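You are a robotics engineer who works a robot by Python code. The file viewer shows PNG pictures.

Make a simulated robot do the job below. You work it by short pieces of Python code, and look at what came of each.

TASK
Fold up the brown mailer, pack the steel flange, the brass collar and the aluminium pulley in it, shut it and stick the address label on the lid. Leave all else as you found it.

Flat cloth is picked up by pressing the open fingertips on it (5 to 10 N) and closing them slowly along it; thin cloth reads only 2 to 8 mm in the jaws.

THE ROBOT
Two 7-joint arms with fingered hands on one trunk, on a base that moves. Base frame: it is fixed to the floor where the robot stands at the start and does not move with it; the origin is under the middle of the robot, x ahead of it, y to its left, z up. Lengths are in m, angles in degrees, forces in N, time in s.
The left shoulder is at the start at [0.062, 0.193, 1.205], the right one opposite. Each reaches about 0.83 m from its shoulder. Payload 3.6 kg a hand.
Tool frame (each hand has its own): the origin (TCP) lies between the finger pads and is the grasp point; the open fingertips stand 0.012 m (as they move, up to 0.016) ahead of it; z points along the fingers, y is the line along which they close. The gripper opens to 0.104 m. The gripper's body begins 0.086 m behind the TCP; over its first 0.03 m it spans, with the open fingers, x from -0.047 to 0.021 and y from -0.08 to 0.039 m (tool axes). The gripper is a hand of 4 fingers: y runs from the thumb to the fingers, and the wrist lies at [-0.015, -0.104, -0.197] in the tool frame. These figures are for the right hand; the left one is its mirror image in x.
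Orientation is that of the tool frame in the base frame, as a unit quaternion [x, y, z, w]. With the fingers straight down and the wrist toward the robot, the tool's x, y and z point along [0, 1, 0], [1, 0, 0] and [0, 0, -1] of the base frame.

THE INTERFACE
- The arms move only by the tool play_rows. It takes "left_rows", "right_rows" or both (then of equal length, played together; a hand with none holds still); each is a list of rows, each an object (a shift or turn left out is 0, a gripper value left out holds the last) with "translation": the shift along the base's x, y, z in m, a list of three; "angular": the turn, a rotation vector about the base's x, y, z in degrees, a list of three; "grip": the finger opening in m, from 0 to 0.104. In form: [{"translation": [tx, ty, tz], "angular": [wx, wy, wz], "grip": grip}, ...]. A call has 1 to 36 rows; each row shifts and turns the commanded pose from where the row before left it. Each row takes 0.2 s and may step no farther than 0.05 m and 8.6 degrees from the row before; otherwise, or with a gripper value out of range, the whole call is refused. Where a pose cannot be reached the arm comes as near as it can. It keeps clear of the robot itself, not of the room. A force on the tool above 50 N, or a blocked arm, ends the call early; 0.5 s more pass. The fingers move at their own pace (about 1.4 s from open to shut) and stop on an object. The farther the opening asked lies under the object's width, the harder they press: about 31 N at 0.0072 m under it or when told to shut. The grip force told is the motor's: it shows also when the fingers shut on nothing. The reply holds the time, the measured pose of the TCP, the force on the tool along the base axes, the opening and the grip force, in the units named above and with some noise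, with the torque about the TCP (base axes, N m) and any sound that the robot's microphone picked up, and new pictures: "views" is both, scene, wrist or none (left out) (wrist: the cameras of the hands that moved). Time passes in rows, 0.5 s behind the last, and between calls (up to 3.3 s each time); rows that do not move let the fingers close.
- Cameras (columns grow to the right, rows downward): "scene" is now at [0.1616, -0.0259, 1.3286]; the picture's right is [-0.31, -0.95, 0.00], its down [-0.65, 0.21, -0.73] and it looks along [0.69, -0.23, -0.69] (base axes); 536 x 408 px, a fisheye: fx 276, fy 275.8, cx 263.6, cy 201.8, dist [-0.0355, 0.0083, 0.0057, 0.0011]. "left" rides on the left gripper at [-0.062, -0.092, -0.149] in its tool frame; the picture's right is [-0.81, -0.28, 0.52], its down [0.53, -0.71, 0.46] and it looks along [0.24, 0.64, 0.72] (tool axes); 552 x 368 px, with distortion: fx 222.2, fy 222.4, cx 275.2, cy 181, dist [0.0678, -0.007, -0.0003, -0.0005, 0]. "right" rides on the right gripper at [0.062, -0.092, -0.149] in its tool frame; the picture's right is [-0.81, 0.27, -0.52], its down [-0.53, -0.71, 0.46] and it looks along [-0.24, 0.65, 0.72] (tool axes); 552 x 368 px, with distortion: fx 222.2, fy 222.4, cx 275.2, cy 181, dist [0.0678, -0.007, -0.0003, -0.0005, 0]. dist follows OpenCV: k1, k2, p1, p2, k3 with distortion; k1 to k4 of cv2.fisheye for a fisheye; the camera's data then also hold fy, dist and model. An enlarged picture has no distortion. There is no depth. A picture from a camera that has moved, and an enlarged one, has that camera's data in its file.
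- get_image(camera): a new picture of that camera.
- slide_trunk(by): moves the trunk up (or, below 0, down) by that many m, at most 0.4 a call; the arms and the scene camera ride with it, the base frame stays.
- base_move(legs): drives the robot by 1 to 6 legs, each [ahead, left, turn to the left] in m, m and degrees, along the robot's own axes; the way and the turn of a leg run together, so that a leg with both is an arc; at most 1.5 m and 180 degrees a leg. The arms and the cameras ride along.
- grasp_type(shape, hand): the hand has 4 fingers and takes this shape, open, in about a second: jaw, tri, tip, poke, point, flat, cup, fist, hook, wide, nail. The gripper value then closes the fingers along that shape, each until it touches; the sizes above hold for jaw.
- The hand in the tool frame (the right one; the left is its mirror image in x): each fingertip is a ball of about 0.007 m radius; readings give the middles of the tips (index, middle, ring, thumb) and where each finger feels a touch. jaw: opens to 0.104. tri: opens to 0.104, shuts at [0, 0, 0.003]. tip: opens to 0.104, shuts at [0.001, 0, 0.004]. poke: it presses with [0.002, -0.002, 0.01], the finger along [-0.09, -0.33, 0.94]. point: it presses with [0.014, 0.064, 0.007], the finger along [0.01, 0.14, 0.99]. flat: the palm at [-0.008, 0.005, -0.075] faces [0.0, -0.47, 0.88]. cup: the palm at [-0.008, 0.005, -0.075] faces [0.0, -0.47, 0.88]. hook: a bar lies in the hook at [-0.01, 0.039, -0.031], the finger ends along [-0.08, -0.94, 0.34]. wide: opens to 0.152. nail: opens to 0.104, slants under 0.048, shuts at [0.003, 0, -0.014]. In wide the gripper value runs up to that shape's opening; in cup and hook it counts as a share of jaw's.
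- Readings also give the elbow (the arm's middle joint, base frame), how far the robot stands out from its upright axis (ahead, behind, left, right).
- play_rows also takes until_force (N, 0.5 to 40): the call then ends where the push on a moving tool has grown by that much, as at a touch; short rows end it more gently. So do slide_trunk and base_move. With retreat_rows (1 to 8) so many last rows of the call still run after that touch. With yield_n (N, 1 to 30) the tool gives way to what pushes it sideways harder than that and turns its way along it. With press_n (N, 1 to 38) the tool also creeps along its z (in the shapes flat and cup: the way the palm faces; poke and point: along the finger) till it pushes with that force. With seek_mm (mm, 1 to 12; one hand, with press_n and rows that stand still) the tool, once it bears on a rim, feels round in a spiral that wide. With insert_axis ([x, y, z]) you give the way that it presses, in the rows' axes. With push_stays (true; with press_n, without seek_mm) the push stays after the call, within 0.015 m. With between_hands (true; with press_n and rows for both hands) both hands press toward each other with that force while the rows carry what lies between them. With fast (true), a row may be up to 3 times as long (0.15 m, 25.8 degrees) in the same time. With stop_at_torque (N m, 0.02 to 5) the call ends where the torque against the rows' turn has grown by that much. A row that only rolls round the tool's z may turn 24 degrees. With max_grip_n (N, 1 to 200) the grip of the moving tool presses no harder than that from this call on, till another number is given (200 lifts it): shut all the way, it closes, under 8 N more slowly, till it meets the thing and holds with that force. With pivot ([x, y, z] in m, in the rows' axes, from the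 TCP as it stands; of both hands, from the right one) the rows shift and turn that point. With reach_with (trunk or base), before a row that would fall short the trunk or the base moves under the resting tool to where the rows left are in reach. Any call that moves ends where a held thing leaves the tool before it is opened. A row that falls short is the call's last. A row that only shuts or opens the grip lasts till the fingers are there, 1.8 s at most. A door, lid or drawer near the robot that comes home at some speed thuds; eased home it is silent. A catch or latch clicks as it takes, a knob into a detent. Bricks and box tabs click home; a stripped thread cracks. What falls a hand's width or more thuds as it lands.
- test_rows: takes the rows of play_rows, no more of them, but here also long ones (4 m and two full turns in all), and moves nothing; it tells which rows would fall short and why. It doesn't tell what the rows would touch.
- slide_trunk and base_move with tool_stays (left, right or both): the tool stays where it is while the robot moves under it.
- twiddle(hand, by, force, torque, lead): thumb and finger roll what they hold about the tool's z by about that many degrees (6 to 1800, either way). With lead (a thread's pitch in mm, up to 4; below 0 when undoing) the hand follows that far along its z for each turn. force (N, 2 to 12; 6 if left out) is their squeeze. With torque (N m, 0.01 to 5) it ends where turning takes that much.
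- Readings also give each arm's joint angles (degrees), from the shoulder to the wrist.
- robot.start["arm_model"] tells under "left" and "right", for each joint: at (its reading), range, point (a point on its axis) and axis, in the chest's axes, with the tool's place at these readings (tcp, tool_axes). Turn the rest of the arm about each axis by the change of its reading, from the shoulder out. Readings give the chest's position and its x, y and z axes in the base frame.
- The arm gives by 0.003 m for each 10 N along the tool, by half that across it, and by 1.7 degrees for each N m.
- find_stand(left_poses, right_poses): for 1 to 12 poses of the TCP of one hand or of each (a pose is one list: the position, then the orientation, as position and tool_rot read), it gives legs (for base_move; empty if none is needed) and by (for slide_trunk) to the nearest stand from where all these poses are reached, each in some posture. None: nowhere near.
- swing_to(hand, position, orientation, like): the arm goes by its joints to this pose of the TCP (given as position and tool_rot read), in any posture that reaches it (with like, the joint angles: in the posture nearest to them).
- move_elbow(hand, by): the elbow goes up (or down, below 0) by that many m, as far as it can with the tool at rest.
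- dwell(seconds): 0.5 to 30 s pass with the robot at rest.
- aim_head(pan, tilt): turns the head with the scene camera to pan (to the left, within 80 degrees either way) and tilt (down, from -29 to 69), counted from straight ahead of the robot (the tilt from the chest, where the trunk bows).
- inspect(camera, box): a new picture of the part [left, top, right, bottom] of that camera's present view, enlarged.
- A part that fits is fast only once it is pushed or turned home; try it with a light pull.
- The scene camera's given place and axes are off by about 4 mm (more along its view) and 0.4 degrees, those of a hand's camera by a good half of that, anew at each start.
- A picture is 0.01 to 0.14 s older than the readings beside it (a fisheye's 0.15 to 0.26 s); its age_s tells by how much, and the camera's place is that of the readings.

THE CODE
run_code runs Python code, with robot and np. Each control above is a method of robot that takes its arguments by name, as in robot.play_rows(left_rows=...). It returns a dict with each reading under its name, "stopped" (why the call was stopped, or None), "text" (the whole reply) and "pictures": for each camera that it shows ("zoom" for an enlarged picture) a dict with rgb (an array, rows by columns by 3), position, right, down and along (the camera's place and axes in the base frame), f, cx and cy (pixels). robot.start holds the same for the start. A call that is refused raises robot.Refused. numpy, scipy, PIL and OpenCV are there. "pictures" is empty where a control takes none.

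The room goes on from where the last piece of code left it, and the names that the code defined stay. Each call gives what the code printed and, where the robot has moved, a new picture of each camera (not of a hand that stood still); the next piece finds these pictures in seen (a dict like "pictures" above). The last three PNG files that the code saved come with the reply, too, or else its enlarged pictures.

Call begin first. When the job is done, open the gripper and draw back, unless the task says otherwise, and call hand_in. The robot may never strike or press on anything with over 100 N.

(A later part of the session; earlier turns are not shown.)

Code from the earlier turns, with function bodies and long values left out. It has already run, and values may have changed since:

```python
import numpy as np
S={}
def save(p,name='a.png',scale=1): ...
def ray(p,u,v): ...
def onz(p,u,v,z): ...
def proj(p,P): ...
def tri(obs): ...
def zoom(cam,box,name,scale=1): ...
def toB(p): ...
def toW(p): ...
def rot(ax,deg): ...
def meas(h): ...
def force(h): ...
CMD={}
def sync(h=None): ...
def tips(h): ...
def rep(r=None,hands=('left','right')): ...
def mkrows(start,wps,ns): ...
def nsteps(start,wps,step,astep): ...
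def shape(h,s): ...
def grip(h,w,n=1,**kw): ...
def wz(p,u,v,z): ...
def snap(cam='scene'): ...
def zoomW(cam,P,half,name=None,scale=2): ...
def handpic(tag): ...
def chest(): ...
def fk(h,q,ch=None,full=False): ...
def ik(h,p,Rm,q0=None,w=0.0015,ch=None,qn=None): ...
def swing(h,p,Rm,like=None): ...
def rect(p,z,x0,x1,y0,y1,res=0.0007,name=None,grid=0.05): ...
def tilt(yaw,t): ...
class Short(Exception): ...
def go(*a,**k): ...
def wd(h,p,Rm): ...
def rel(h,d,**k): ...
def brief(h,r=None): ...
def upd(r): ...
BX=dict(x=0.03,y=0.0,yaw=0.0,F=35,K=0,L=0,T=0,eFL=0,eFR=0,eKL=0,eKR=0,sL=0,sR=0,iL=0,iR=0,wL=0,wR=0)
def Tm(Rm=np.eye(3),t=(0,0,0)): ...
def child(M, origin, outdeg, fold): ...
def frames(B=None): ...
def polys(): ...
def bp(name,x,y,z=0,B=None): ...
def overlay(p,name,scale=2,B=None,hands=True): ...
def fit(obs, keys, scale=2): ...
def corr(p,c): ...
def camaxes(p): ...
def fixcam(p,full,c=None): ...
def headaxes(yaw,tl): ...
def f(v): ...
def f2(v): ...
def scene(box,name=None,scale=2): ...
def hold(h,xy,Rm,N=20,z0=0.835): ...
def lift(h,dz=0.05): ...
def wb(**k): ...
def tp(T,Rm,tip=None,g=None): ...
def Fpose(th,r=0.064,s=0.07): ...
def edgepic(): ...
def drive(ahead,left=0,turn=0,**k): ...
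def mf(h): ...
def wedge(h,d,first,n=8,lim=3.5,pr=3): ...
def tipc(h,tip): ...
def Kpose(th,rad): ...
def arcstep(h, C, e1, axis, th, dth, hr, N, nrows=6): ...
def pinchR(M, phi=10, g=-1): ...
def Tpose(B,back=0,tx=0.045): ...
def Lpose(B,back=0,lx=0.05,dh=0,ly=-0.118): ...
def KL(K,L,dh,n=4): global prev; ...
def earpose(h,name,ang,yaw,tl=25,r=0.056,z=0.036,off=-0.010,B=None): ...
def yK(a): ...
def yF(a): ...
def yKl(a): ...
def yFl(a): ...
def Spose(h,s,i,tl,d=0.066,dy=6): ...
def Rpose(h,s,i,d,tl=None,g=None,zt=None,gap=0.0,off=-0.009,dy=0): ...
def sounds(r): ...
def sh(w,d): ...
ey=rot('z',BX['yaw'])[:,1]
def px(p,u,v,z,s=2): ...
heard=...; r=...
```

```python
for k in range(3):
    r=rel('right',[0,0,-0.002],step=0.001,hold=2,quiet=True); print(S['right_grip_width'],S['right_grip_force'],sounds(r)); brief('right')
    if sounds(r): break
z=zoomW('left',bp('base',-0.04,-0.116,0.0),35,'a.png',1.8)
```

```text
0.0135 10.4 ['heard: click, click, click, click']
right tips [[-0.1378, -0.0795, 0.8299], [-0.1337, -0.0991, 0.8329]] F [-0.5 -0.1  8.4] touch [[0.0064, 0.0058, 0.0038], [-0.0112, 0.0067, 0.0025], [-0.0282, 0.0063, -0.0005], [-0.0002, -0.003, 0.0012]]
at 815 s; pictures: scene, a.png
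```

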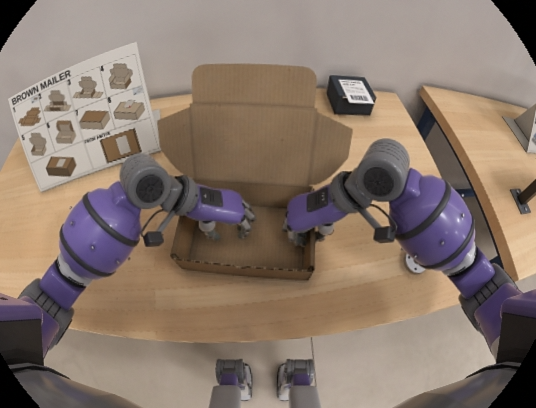

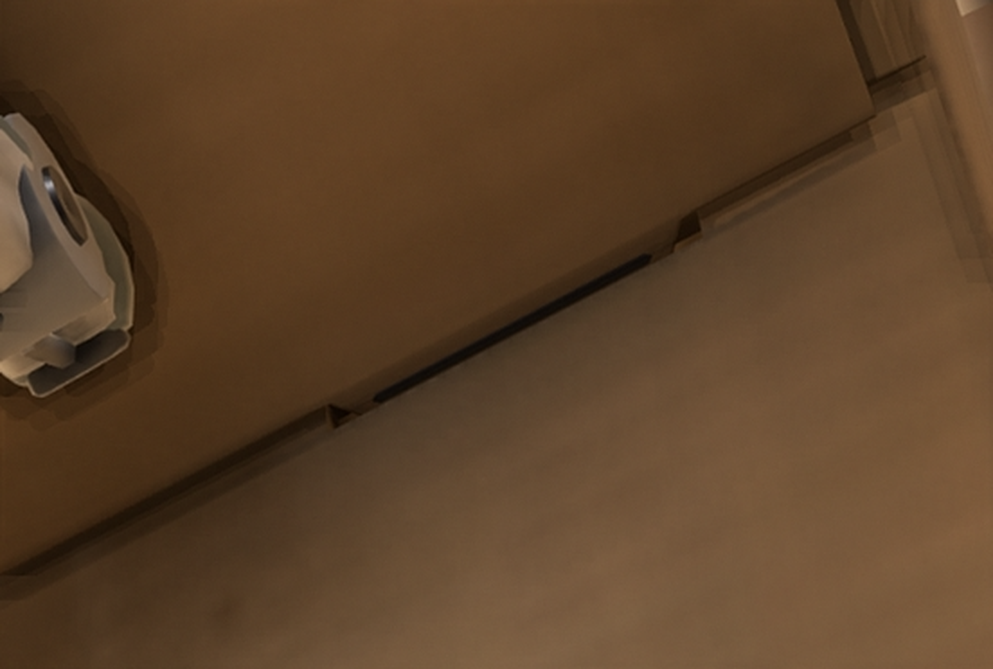

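```python
r=grip('right',0.005,n=2); print(S['right_grip_width'],S['right_grip_force'],sounds(r))
for k in range(3):
    r=rel('right',[0,0,-0.002],step=0.001,hold=2,quiet=True); print(S['right_grip_width'],S['right_grip_force'],sounds(r)); brief('right')
    if mf('right')[2]>20: break
z=zoomW('left',bp('base',-0.04,-0.116,0.0),35,'a.png',1.8)
r=grip('right',0.045,n=2); print(sounds(r)); sync('right')
z=zoomW('left',bp('base',-0.04,-0.116,0.0),35,'b.png',1.8)
```

```text
0.01 25.8 []
0.0101 22.1 []
right tips [[-0.1389, -0.0798, 0.8299], [-0.1351, -0.0983, 0.8335]] F [-1.   0.4 12.3] touch [[0.0059, 0.0052, 0.0037], [-0.0108, 0.006, 0.0023], [-0.0273, 0.0065, -0.0003], [0.0005, -0.0042, 0.0011]]
0.0101 21.5 []
right tips [[-0.1387, -0.0796, 0.8295], [-0.1349, -0.098, 0.8331]] F [-1.  -0.4 15.4] touch [[0.0059, 0.006, 0.0033], [-0.0111, 0.0061, 0.0021], [-0.0274, 0.0051, -0.0011], [0.0007, -0.005, 0.0011]]
0.0107 24.4 []
right tips [[-0.1385, -0.0829, 0.829], [-0.1344, -0.1006, 0.8324]] F [ 0.1 -1.4 20. ] touch [[0.0066, 0.0059, 0.0032], [-0.0103, 0.0062, 0.0019], [-0.0271, 0.0054, -0.0001], [-0.0002, -0.0032, 0.0018]]
['heard: click, click']
at 822 s; pictures: scene, right, a.png, b.png
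```

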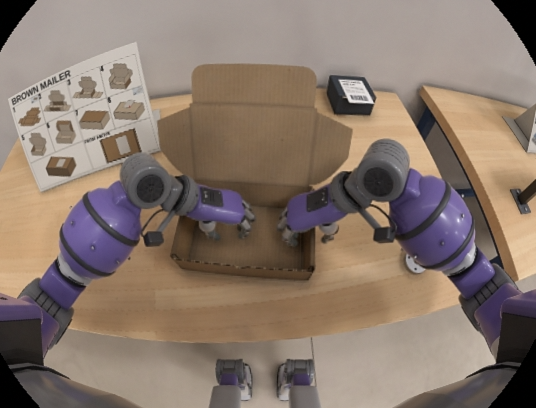

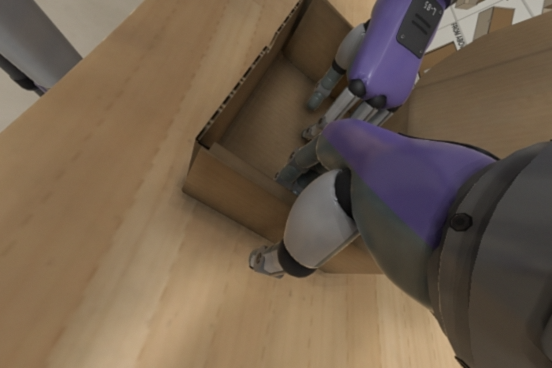

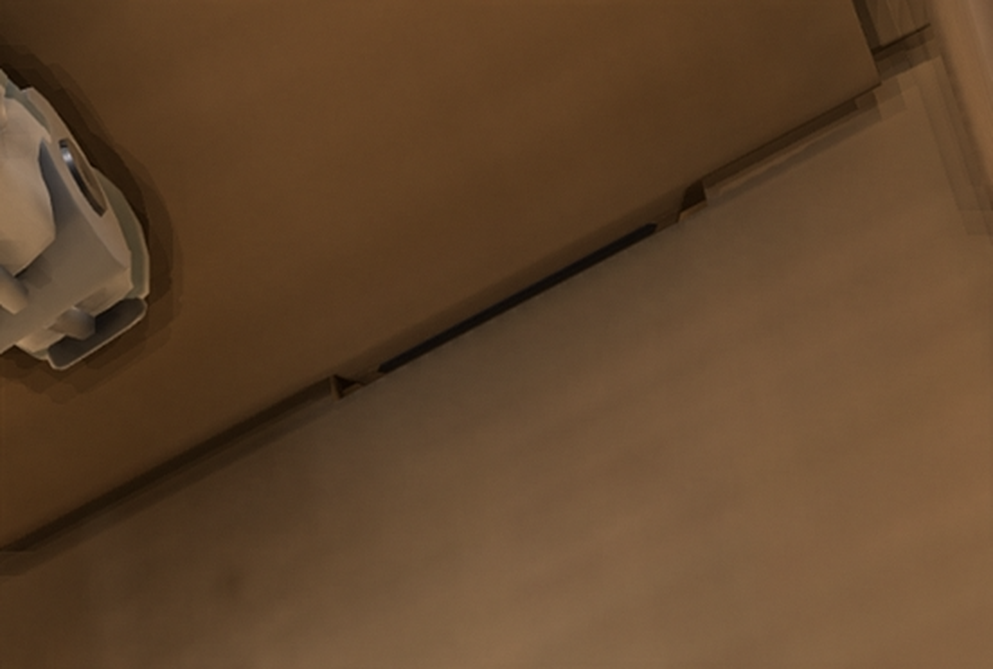

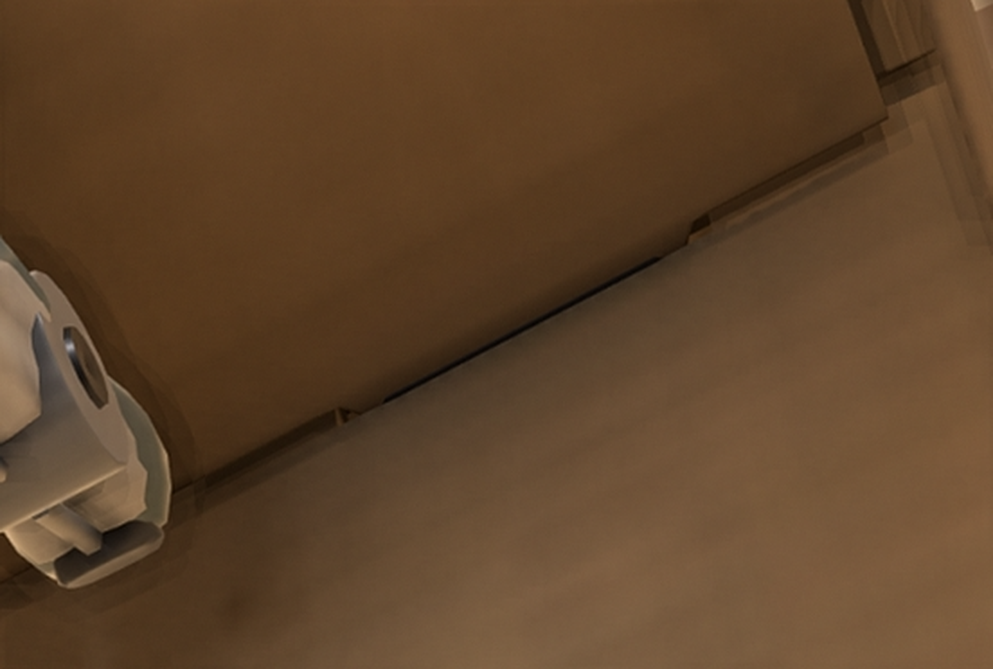

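```python
r=rel('right',[0,0,0.10],step=0.02,quiet=True); print(sounds(r))
BX.update(sR=90,iR=180,eKR=90,eFR=90)
a=zoomW('left',bp('base',0,-0.116,0.03),100,'a.png',1.8)
lift('left',0.11)
go(left=([-0.10,0.24,0.95],tilt(-60,0)),right=([-0.12,-0.03,0.95],tilt(75,0)),quiet=True)
b=zoomW('right',bp('base',0,0.116,0.02),70,'b.png',1.8)
go(right=([-0.12,-0.25,0.95],tilt(50,0)),quiet=True)
p=scene([140,140,350,300],'c.png')
```

```text
resync right [-0.0021 -0.0013 -0.0094]
[]
resync left [-0.0024 -0.0004 -0.0092]
at 829 s; pictures: scene, right, left, a.png, b.png, c.png
```

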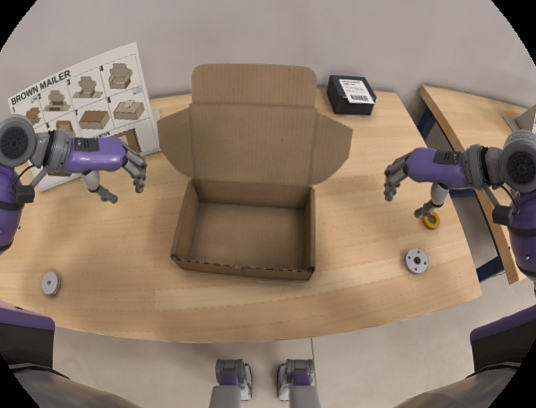

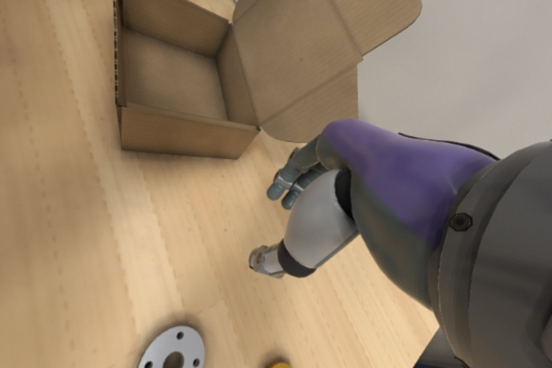

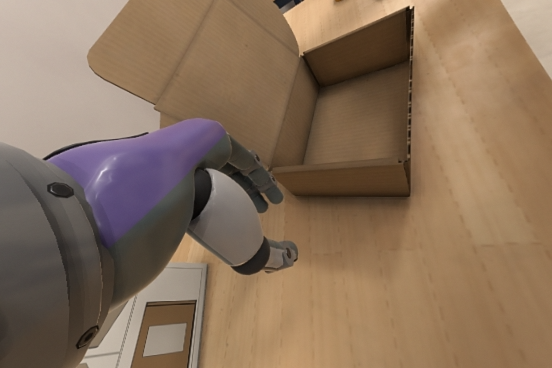

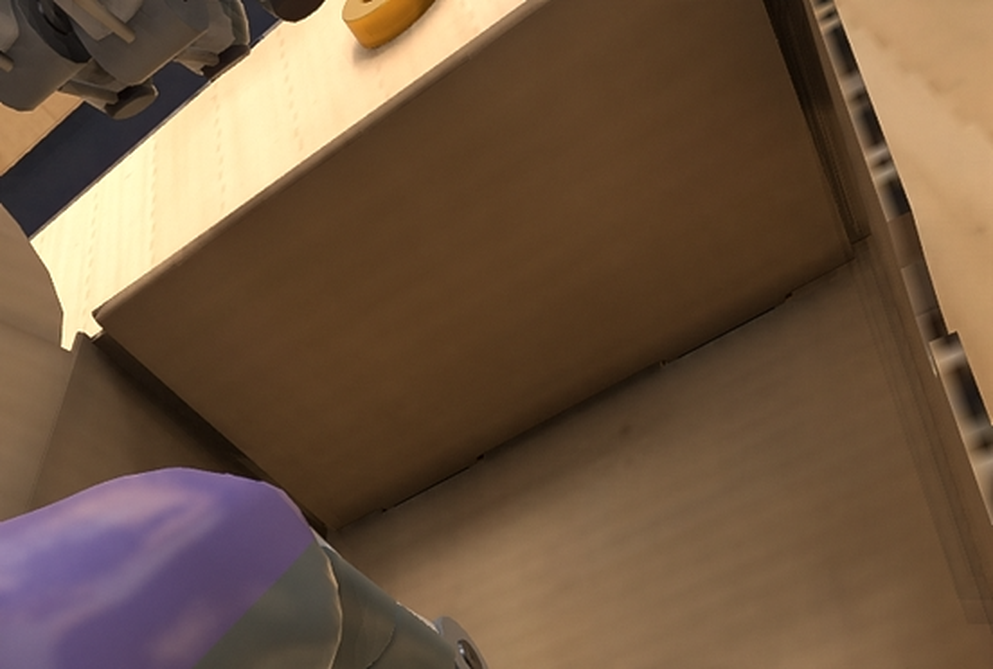

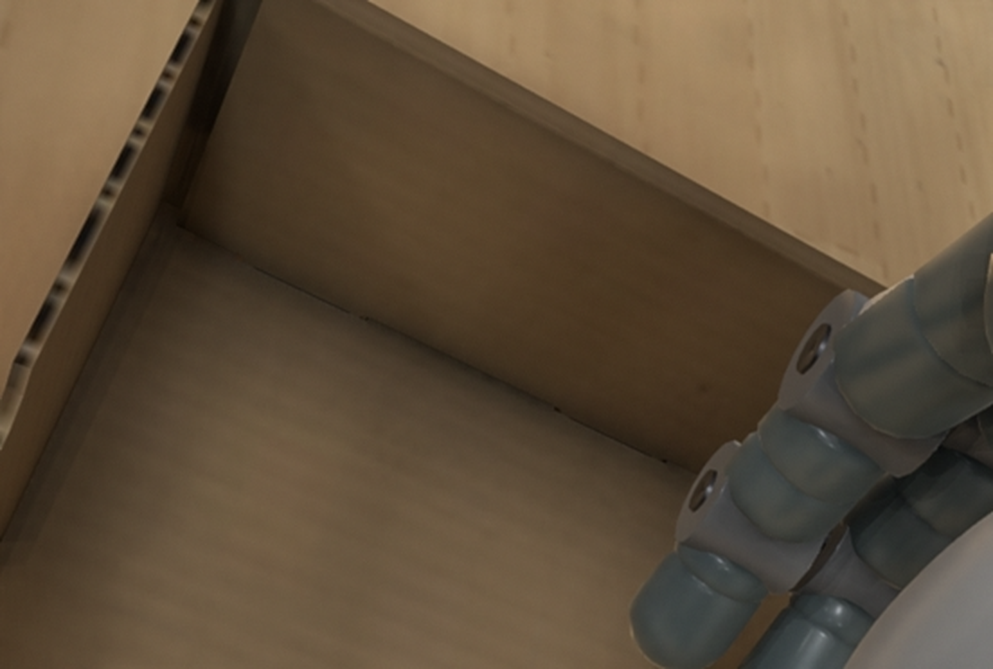

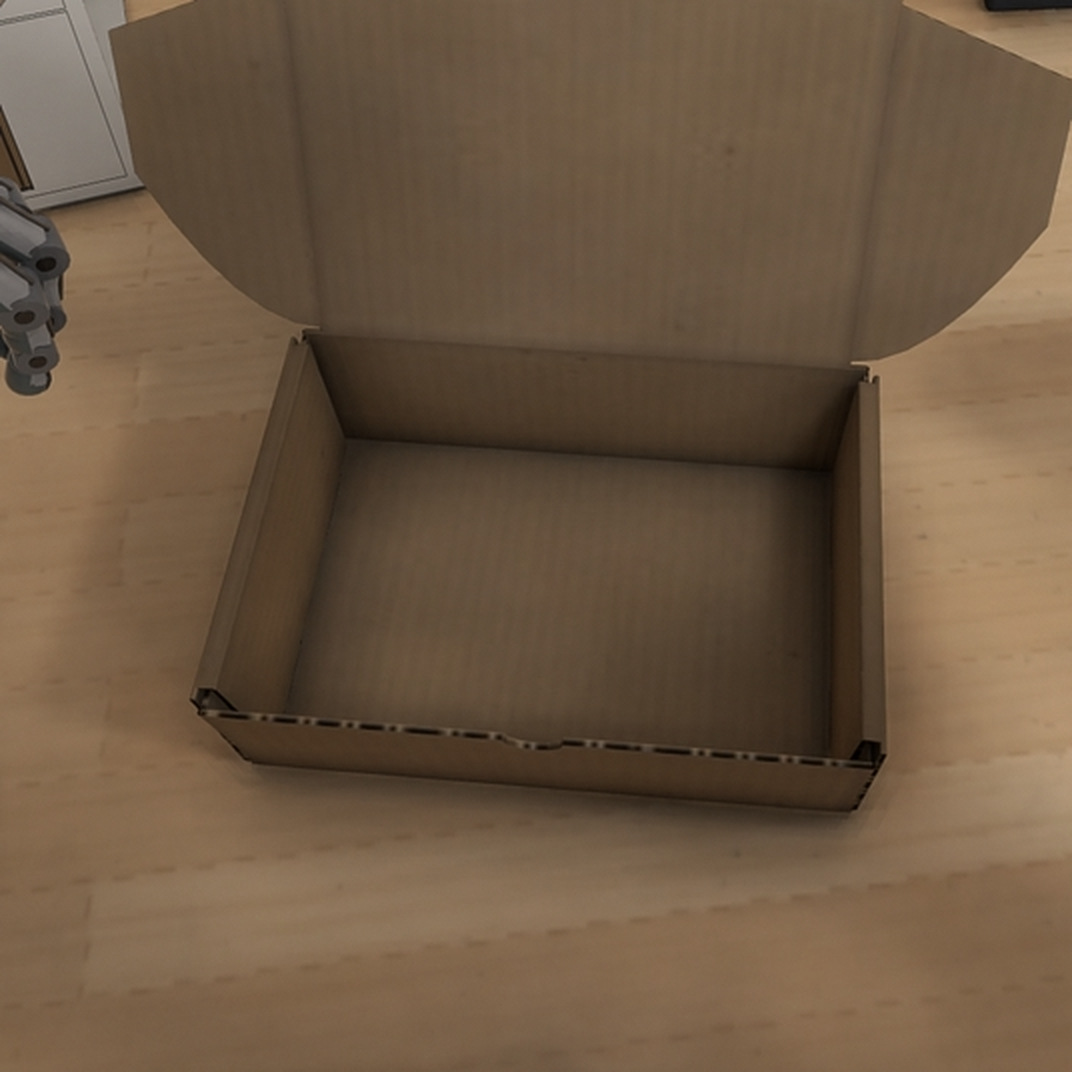

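```python
shape('right','tri')
go(right=([-0.13,-0.33,0.92],tilt(25,0)),quiet=True)
pr_=zoomW('right',[-0.16,-0.35,0.805],140,'a.png',2)
go(right=([-0.03,-0.25,0.96],tilt(25,0)),quiet=True)
p=scene([390,195,470,285],'b.png')
p2=scene([20,250,85,315],'c.png')
```

```text
right tri [[0.0088, 0.0564, 0.0037], [-0.0084, 0.0578, 0.0046], [-0.0249, -0.0073, -0.0502], [-0.0002, -0.0582, 0.0023]] None
at 834 s; pictures: scene, right, a.png, b.png, c.png
```

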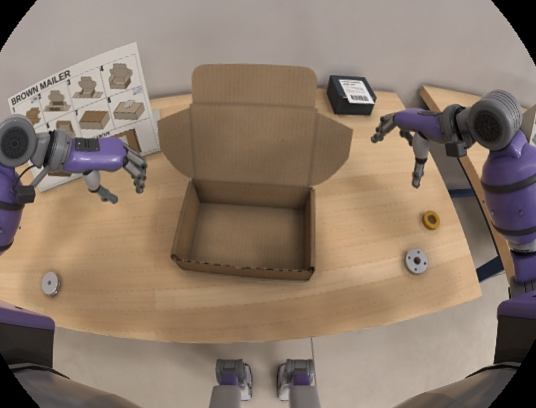

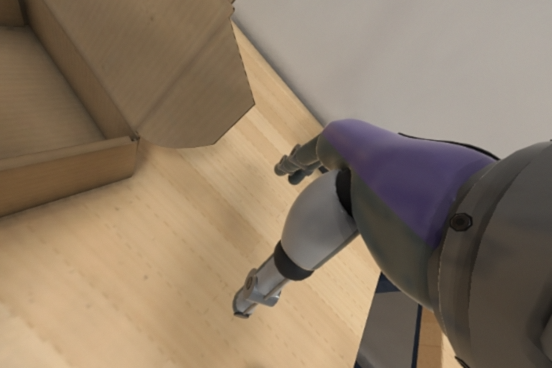

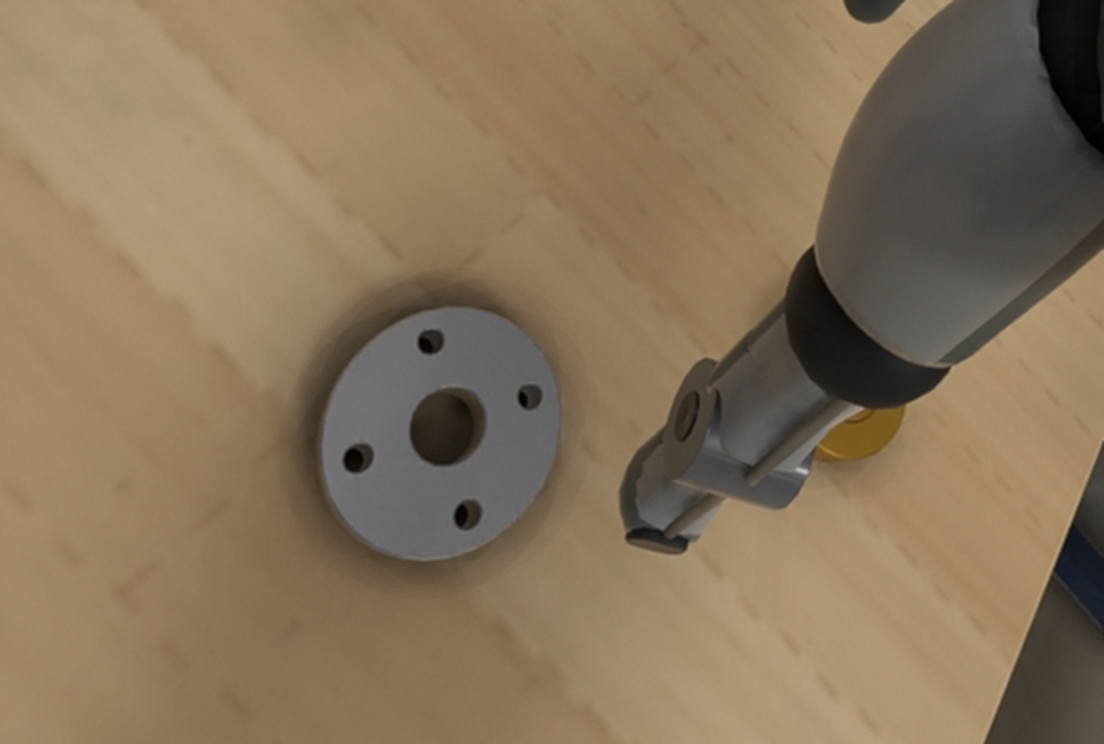

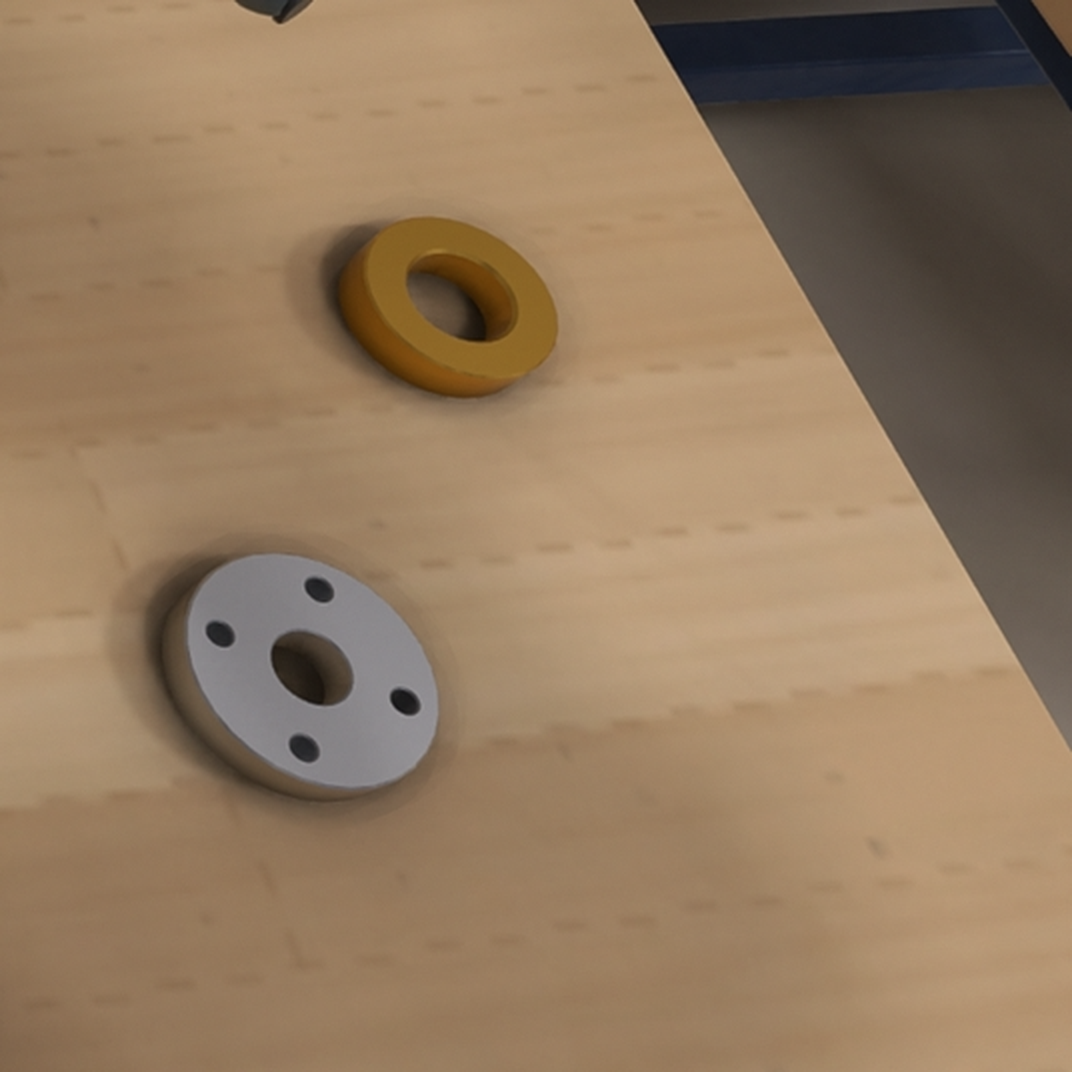

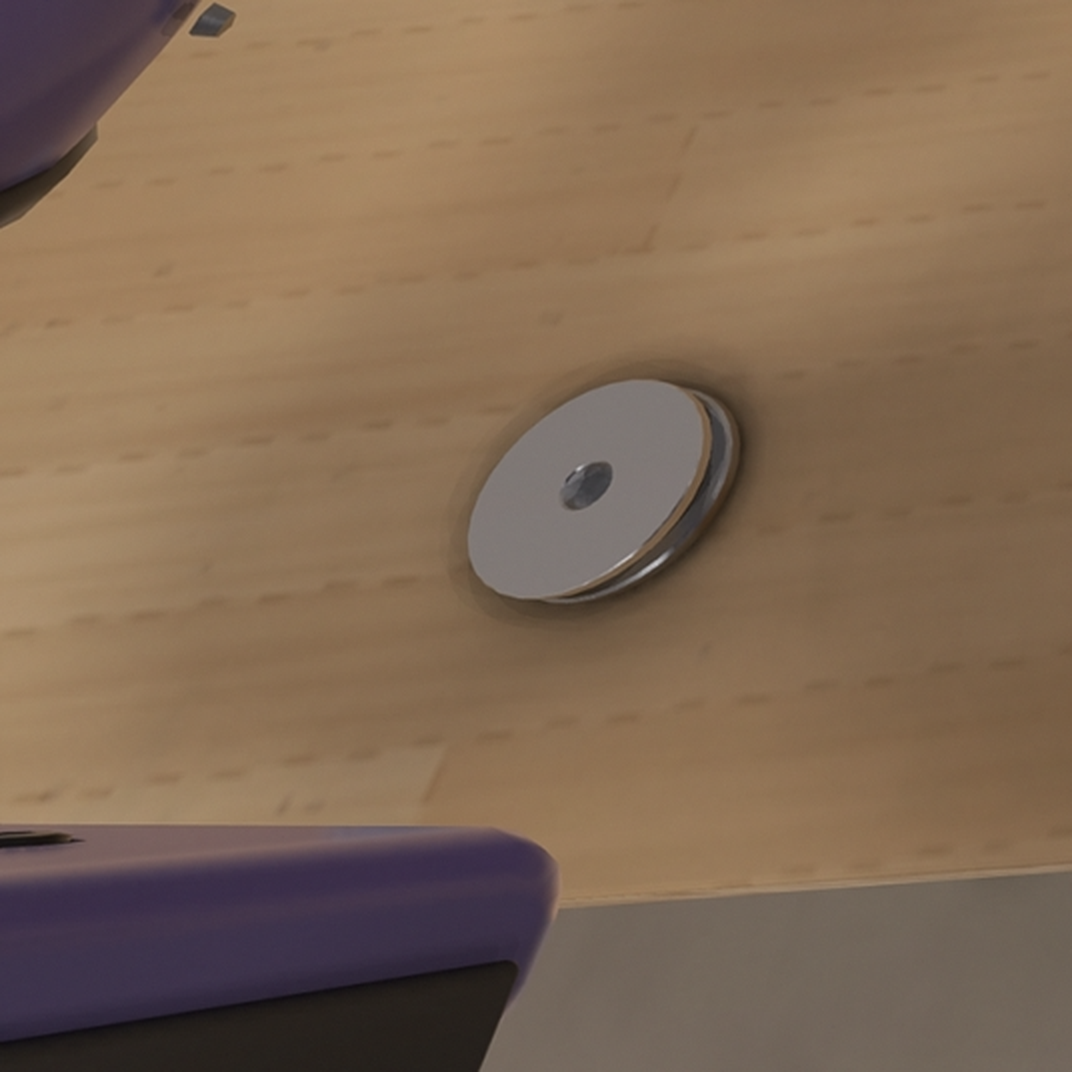

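```python
def T2(*obs):
    X,e=tri([(pp,(u+.5)/2-.5,(v+.5)/2-.5) for pp,u,v in obs]); return toW(X),np.round(e,4)
print(T2((pr_,449,425),(p,312,667)))
for z in (0.812,):
    FL=px(pr_,449,425,z); print(FL,px(p,312,667,z),np.linalg.norm(px(pr_,322,450,z)-FL))
    CO=px(p,461,296,z); print(CO,np.linalg.norm(px(p,558,320,z)-CO))
    PU=px(p2,586,486,z); print(PU,np.linalg.norm(px(p2,469,535,z)-PU))
drive(-0.05,-0.02,0)
def pickup(h,c,dia,yaw,N=25):
    Rm=tilt(yaw,0)
    go(**{h:([c[0],c[1],0.90],Rm,dia+0.02)},quiet=True)
    go(**{h:([c[0],c[1],0.83],Rm)},quiet=True)
    z=zoomW(h,[c[0],c[1],0.81],110,'a.png',1.5)
    rel(h,[0,0,-0.025],step=0.002,until_force=2,quiet=True)
    return Rm
Rr=pickup('right',FL,0.062,10)
print(tips('right'))
z=zoomW('right',[FL[0],FL[1],0.81],110,'b.png',1.5)
```

```text
(array([-0.1812, -0.3315,  0.8175]), array([0.0013, 0.0013]))
[-0.1786 -0.3317  0.812 ] [-0.1808 -0.3352  0.812 ] 0.0285521132043866
[-0.0814 -0.4069  0.812 ] 0.023697268659126133
[-0.2591  0.493   0.812 ] 0.027321946457536887
None robot at [-0.5402 -0.0293] 0.3000000000000007
STOPPED: stopped in row 12 (right hand): the force on the tool changed by as much as was asked; the commanded pose now lies on the row's line, as far along as the tool got
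  | right_touch: [-, [-0.0129, 0.049, 0.0117], -, -]
  | stopped in row 12 (right hand): the force on the tool changed by as much as was asked; the commanded pose now lies on the row's line, as far along as the tool got
right p [-0.1787 -0.3304  0.812 ] err [0. 0. 0.] 0.0° F [ 0.7 -0.1  0.5] w 0.082 0.1 q [ -2  40  11 128  37 -63   8]
[[-0.1328 -0.3133  0.8084]
 [-0.1297 -0.3307  0.8084]
 [-0.181  -0.3575  0.867 ]
 [-0.2275 -0.3385  0.8095]]
at 840 s; pictures: scene, right, left, a.png, b.png
```

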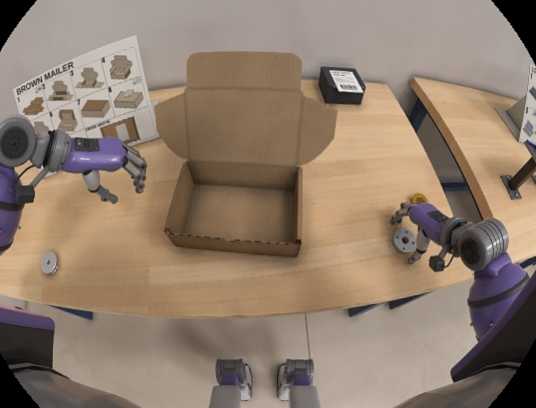

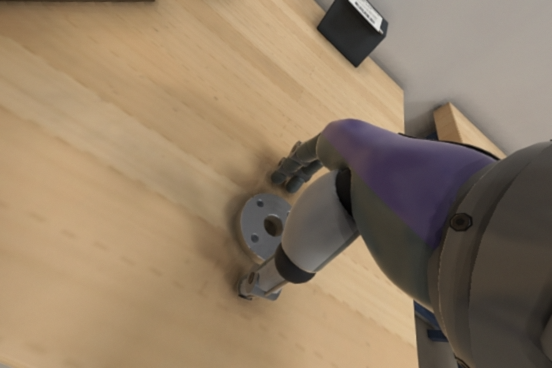

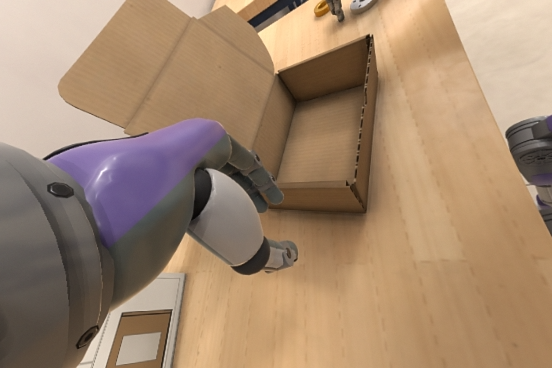

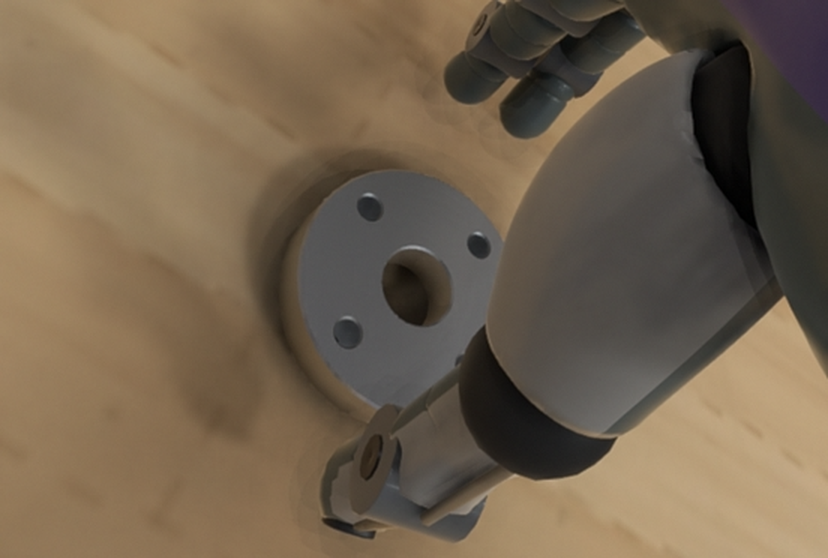

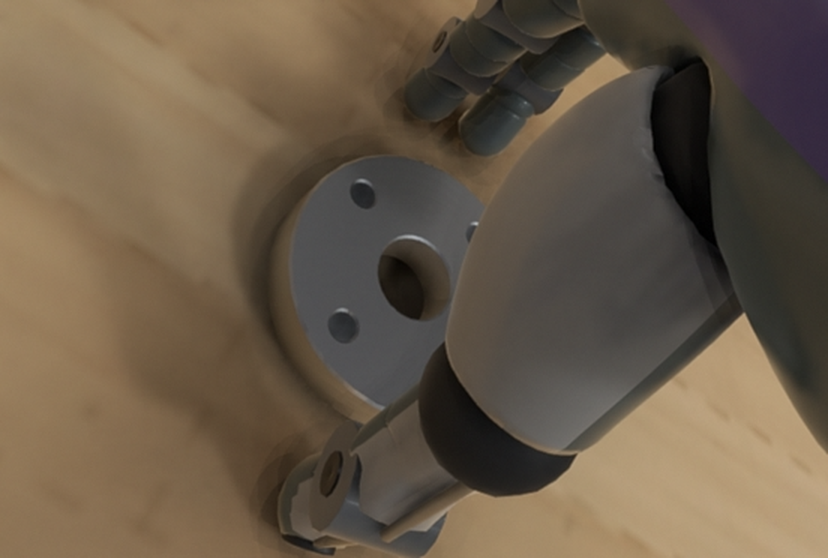

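```python
c=px(z,413,278,0.812,1.5); print(c,meas('right')[0])
go(right=([c[0],c[1],CMD['right'][0][2]+0.0005],None),quiet=True)
r=grip('right',0.04,max_grip_n=25); r=grip('right',0.04,n=3); rep(r,['right'])
rel('right',[0,0,0.03],step=0.008,hold=3)
z=zoomW('right',meas('right')[0],110,'b.png',1.5)
```

```text
[-0.1788 -0.3301  0.812 ] [-0.1787 -0.3304  0.812 ]
  | left_mean force: [0.27, -0.31, -0.12]
  | right_mean force: [0.79, 0.31, 0.24]
  | right_touch: [[0.0069, 0.0286, 0.0036], [-0.0086, 0.0298, 0.004], -, [-0.0001, -0.0268, 0.0021]]
right p [-0.1787 -0.3312  0.8123] err [ 0.1 -1.2 -0.2] 0.2° F [0.3 1.2 0.1] w 0.0463 24.7 q [ -2  40  12 128  37 -63   8]
  | left_mean force: [0.33, 0.32, -0.01]
  | right_mean force: [-0.07, -0.02, -2.44]
  | right_touch: [[0.007, 0.0276, 0.0044], [-0.0075, 0.0298, 0.0042], -, [0.0001, -0.0281, 0.0027]]
right p [-0.1779 -0.3307  0.841 ] err [ 1.  -0.6 -1.5] 0.2° F [-0.9 -0.5 -3. ] w 0.0458 24.7 q [ -2  42  14 132  40 -67  10]
at 845 s; pictures: scene, right, b.png
```

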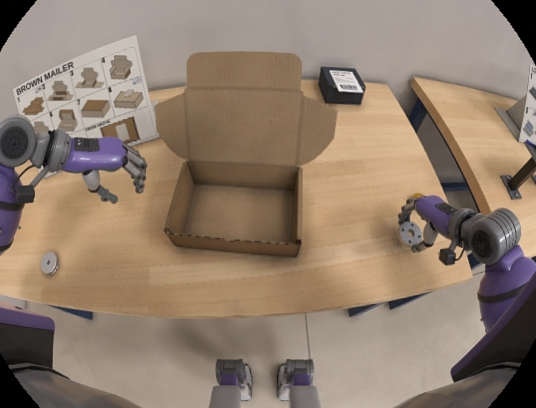

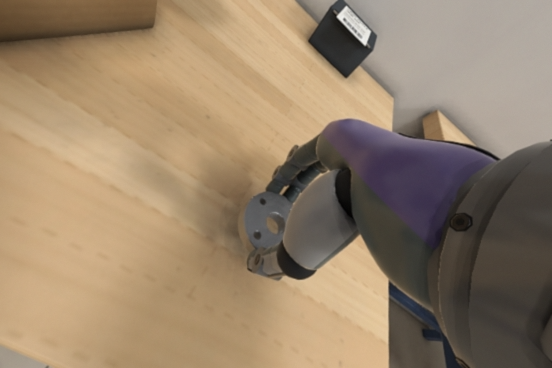

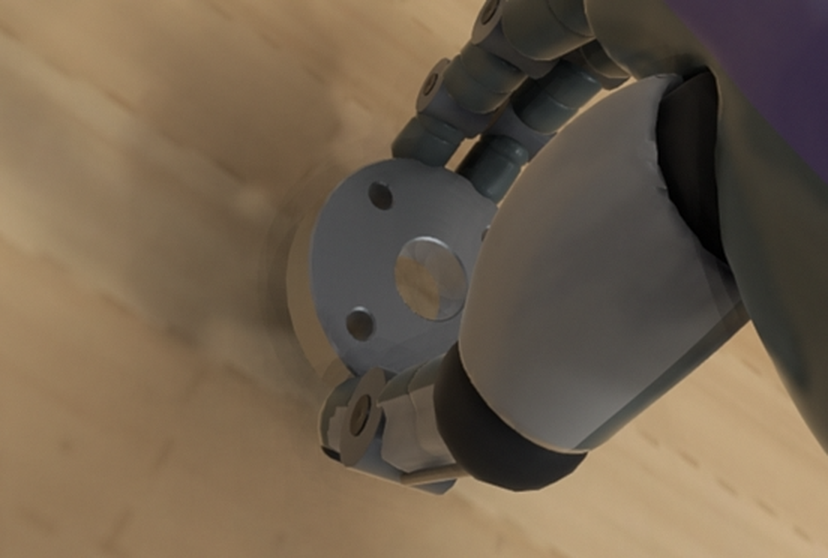

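```python
def place(h,bxy,yaw,open_to,via=None):
    c=bp('base',*bxy); Rm=tilt(yaw,0); P=CMD[h][0]
    wps=[([P[0]+0.03,P[1],0.92],None)]+([via] if via else [])+[([c[0],c[1],0.925],Rm)]
    go(**{h:wps},step=0.02,astep=5,quiet=True)
    go(**{h:([c[0],c[1],0.832],Rm)},step=0.012,quiet=True); brief(h)
    r=rel(h,[0,0,-0.024],step=0.0015,until_force=3,quiet=True); print(sounds(r))
    r=upd(robot.dwell(seconds=0.6)); brief(h)
    r=grip(h,open_to,n=2); print(sounds(r)); sync(h)
    rel(h,[0,0,0.115],step=0.02,quiet=True)
place('right',(0.0,-0.053),12,0.07)
go(right=([-0.10,-0.25,0.93],tilt(20,0)),quiet=True)
p=scene([140,120,350,280],'c.png')
Rr=pickup('right',CO,0.05,15)
z=zoomW('right',[CO[0],CO[1],0.81],110,'b.png',1.5)
```

```text
right tips [[-0.09, -0.0124, 0.8262], [-0.1511, -0.0353, 0.8278]] F [ 0.5 -0.8 -1.5] touch [[0.0077, 0.0284, 0.0045], [-0.0075, 0.0289, 0.0041], None, [-0.0004, -0.0281, 0.0025]]
STOPPED: stopped in row 13 (right hand): the force on the tool changed by as much as was asked; the commanded pose now lies on the row's line, as far along as the tool got
  | right_touch: [[0.0078, 0.0285, 0.0036], [-0.0081, 0.0296, 0.004], -, [0.0003, -0.0277, 0.0032]]
  | stopped in row 13 (right hand): the force on the tool changed by as much as was asked; the commanded pose now lies on the row's line, as far along as the tool got
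right p [-0.1187 -0.0288  0.8157] err [0. 0. 0.] 0.0° F [-0.1 -0.3 -1.2] w 0.0455 22.6 q [ 42  17 -50 118   0 -87  42]
[]
right tips [[-0.0892, -0.0133, 0.8115], [-0.1507, -0.0342, 0.8126]] F [-0.2 -0.1 -1.6] touch [[0.0079, 0.028, 0.0044], [-0.0085, 0.0293, 0.0045], None, [0.0, -0.0279, 0.0028]]
[]
STOPPED: stopped in row 12 (right hand): the force on the tool changed by as much as was asked; the commanded pose now lies on the row's line, as far along as the tool got
  | stopped in row 12 (right hand): the force on the tool changed by as much as was asked; the commanded pose now lies on the row's line, as far along as the tool got
right p [-0.0819 -0.4068  0.8121] err [0. 0. 0.] 0.0° F [ 0.3  0.1 -0.8] w 0.0701 0.0 q [ 20  48   5 102  55 -60 -12]
at 866 s; pictures: scene, right, c.png, a.png, b.png
```

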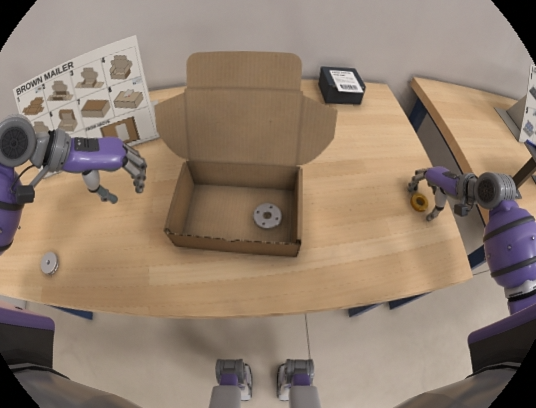

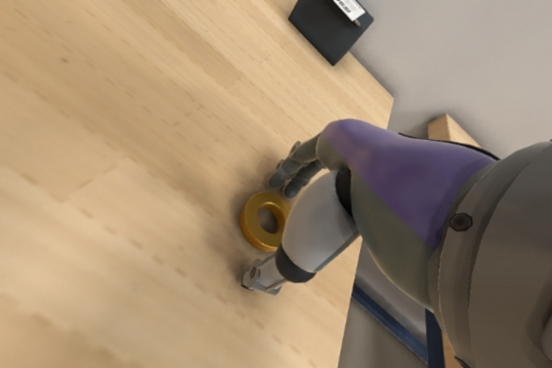

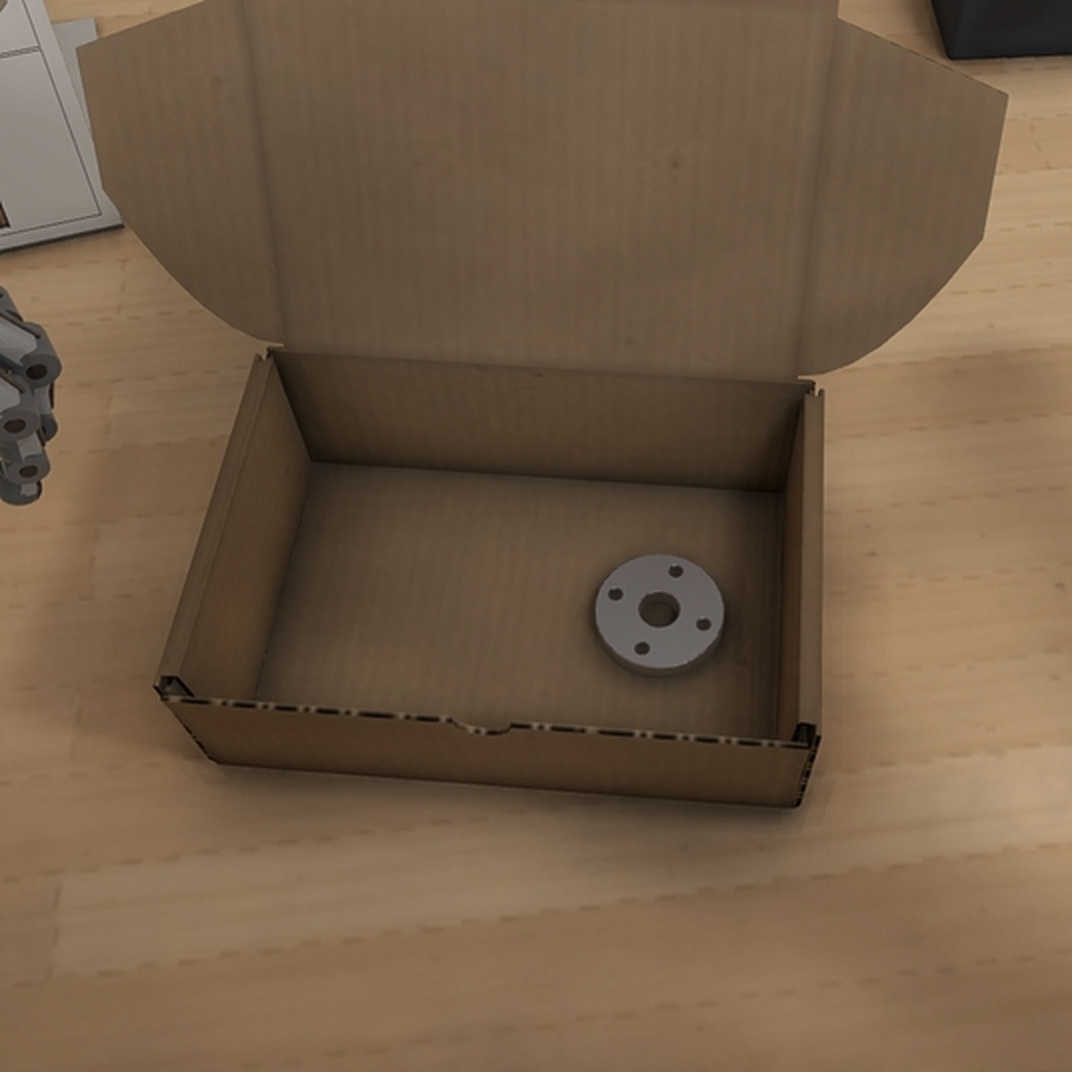

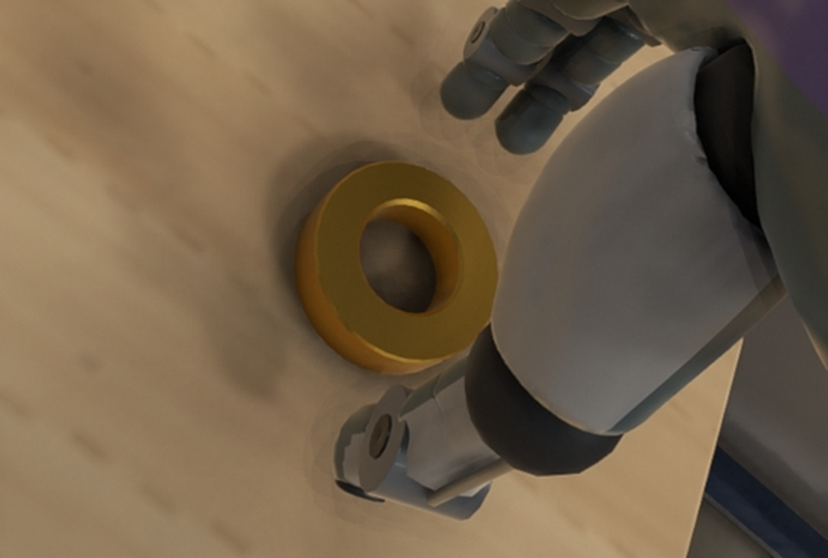

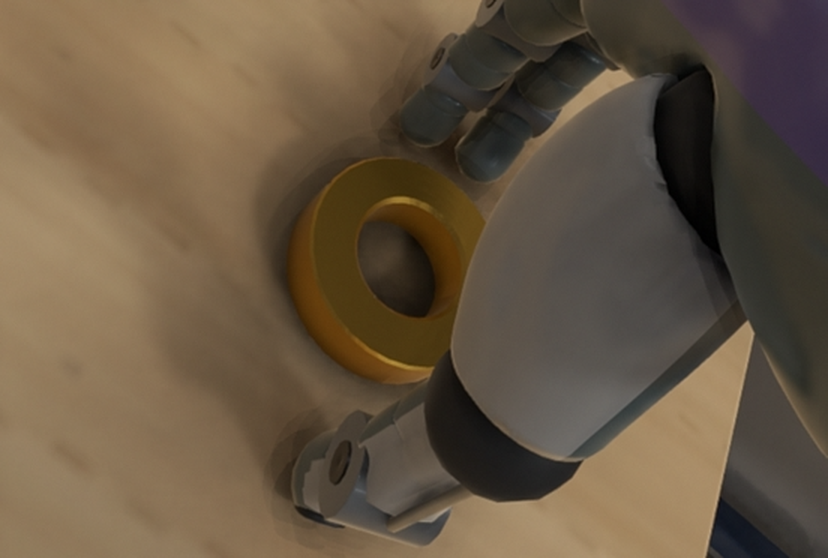

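```python
c=px(z,413,258,0.812,1.5); print(c,meas('right')[0])
go(right=([c[0],c[1],CMD['right'][0][2]+0.0005],None),quiet=True)
r=grip('right',0.025,max_grip_n=20); r=grip('right',0.025,n=3); rep(r,['right'])
rel('right',[0,0,0.03],step=0.008,hold=3)
if mf('right')[2]<-0.6 and S['right_grip_force']>10:
    place('right',(0.0,0.005),8,0.058,via=([-0.10,-0.22,0.925],tilt(12,0)))
    go(right=([-0.10,-0.25,0.93],tilt(20,0)),quiet=True)
p=scene([140,120,350,280],'c.png')
```

```text
[-0.078  -0.4024  0.812 ] [-0.0819 -0.4068  0.8121]
  | left_mean force: [-0.09, 0.05, -0.12]
  | right_mean force: [-0.12, -0.18, 0.26]
  | right_touch: [[0.0067, 0.0215, 0.0034], [-0.0084, 0.0224, 0.0041], -, [0.0006, -0.0249, 0.0028]]
right p [-0.0776 -0.4025  0.8126] err [ 0.3 -0.1  0. ] 0.0° F [1.  0.3 1.2] w 0.0377 20.0 q [ 21  47   4 102  55 -61 -11]
  | left_mean force: [-0.15, -0.09, 0.17]
  | right_mean force: [-0.09, 0.13, -1.12]
  | right_touch: [[0.0075, 0.0217, 0.0035], [-0.0081, 0.0221, 0.0044], -, [0.0002, -0.0254, 0.0024]]
right p [-0.077  -0.4021  0.8439] err [0.9 0.3 1.3] 0.0° F [ 0.  -0.4 -1.2] w 0.0379 20.2 q [ 21  50   6 105  56 -64  -8]
right tips [[-0.0938, 0.0402, 0.8281], [-0.1471, 0.0236, 0.8282]] F [ 0.3  0.7 -1.2] touch [[0.0067, 0.0206, 0.0035], [-0.0079, 0.0223, 0.0041], None, [0.0002, -0.0251, 0.0034]]
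STOPPED: stopped in row 14 (right hand): the force on the tool changed by as much as was asked; the commanded pose now lies on the row's line, as far along as the tool got
  | right_touch: [[0.0054, 0.0212, 0.0047], [-0.008, 0.022, 0.0041], -, [-0.0002, -0.025, 0.0021]]
  | stopped in row 14 (right hand): the force on the tool changed by as much as was asked; the commanded pose now lies on the row's line, as far along as the tool got
right p [-0.1153  0.0283  0.8158] err [0. 0. 0.] 0.0° F [0.5 0.  0. ] w 0.0374 19.5 q [ 54  13 -64 110   1 -91  59]
[]
right tips [[-0.0921, 0.0408, 0.8119], [-0.1454, 0.0243, 0.8119]] F [ 0.  -0.2  0. ] touch [[0.0072, 0.0207, 0.0043], [-0.0084, 0.022, 0.0032], None, [-0.0003, -0.0249, 0.003]]
[]
at 888 s; pictures: scene, right, c.png
```

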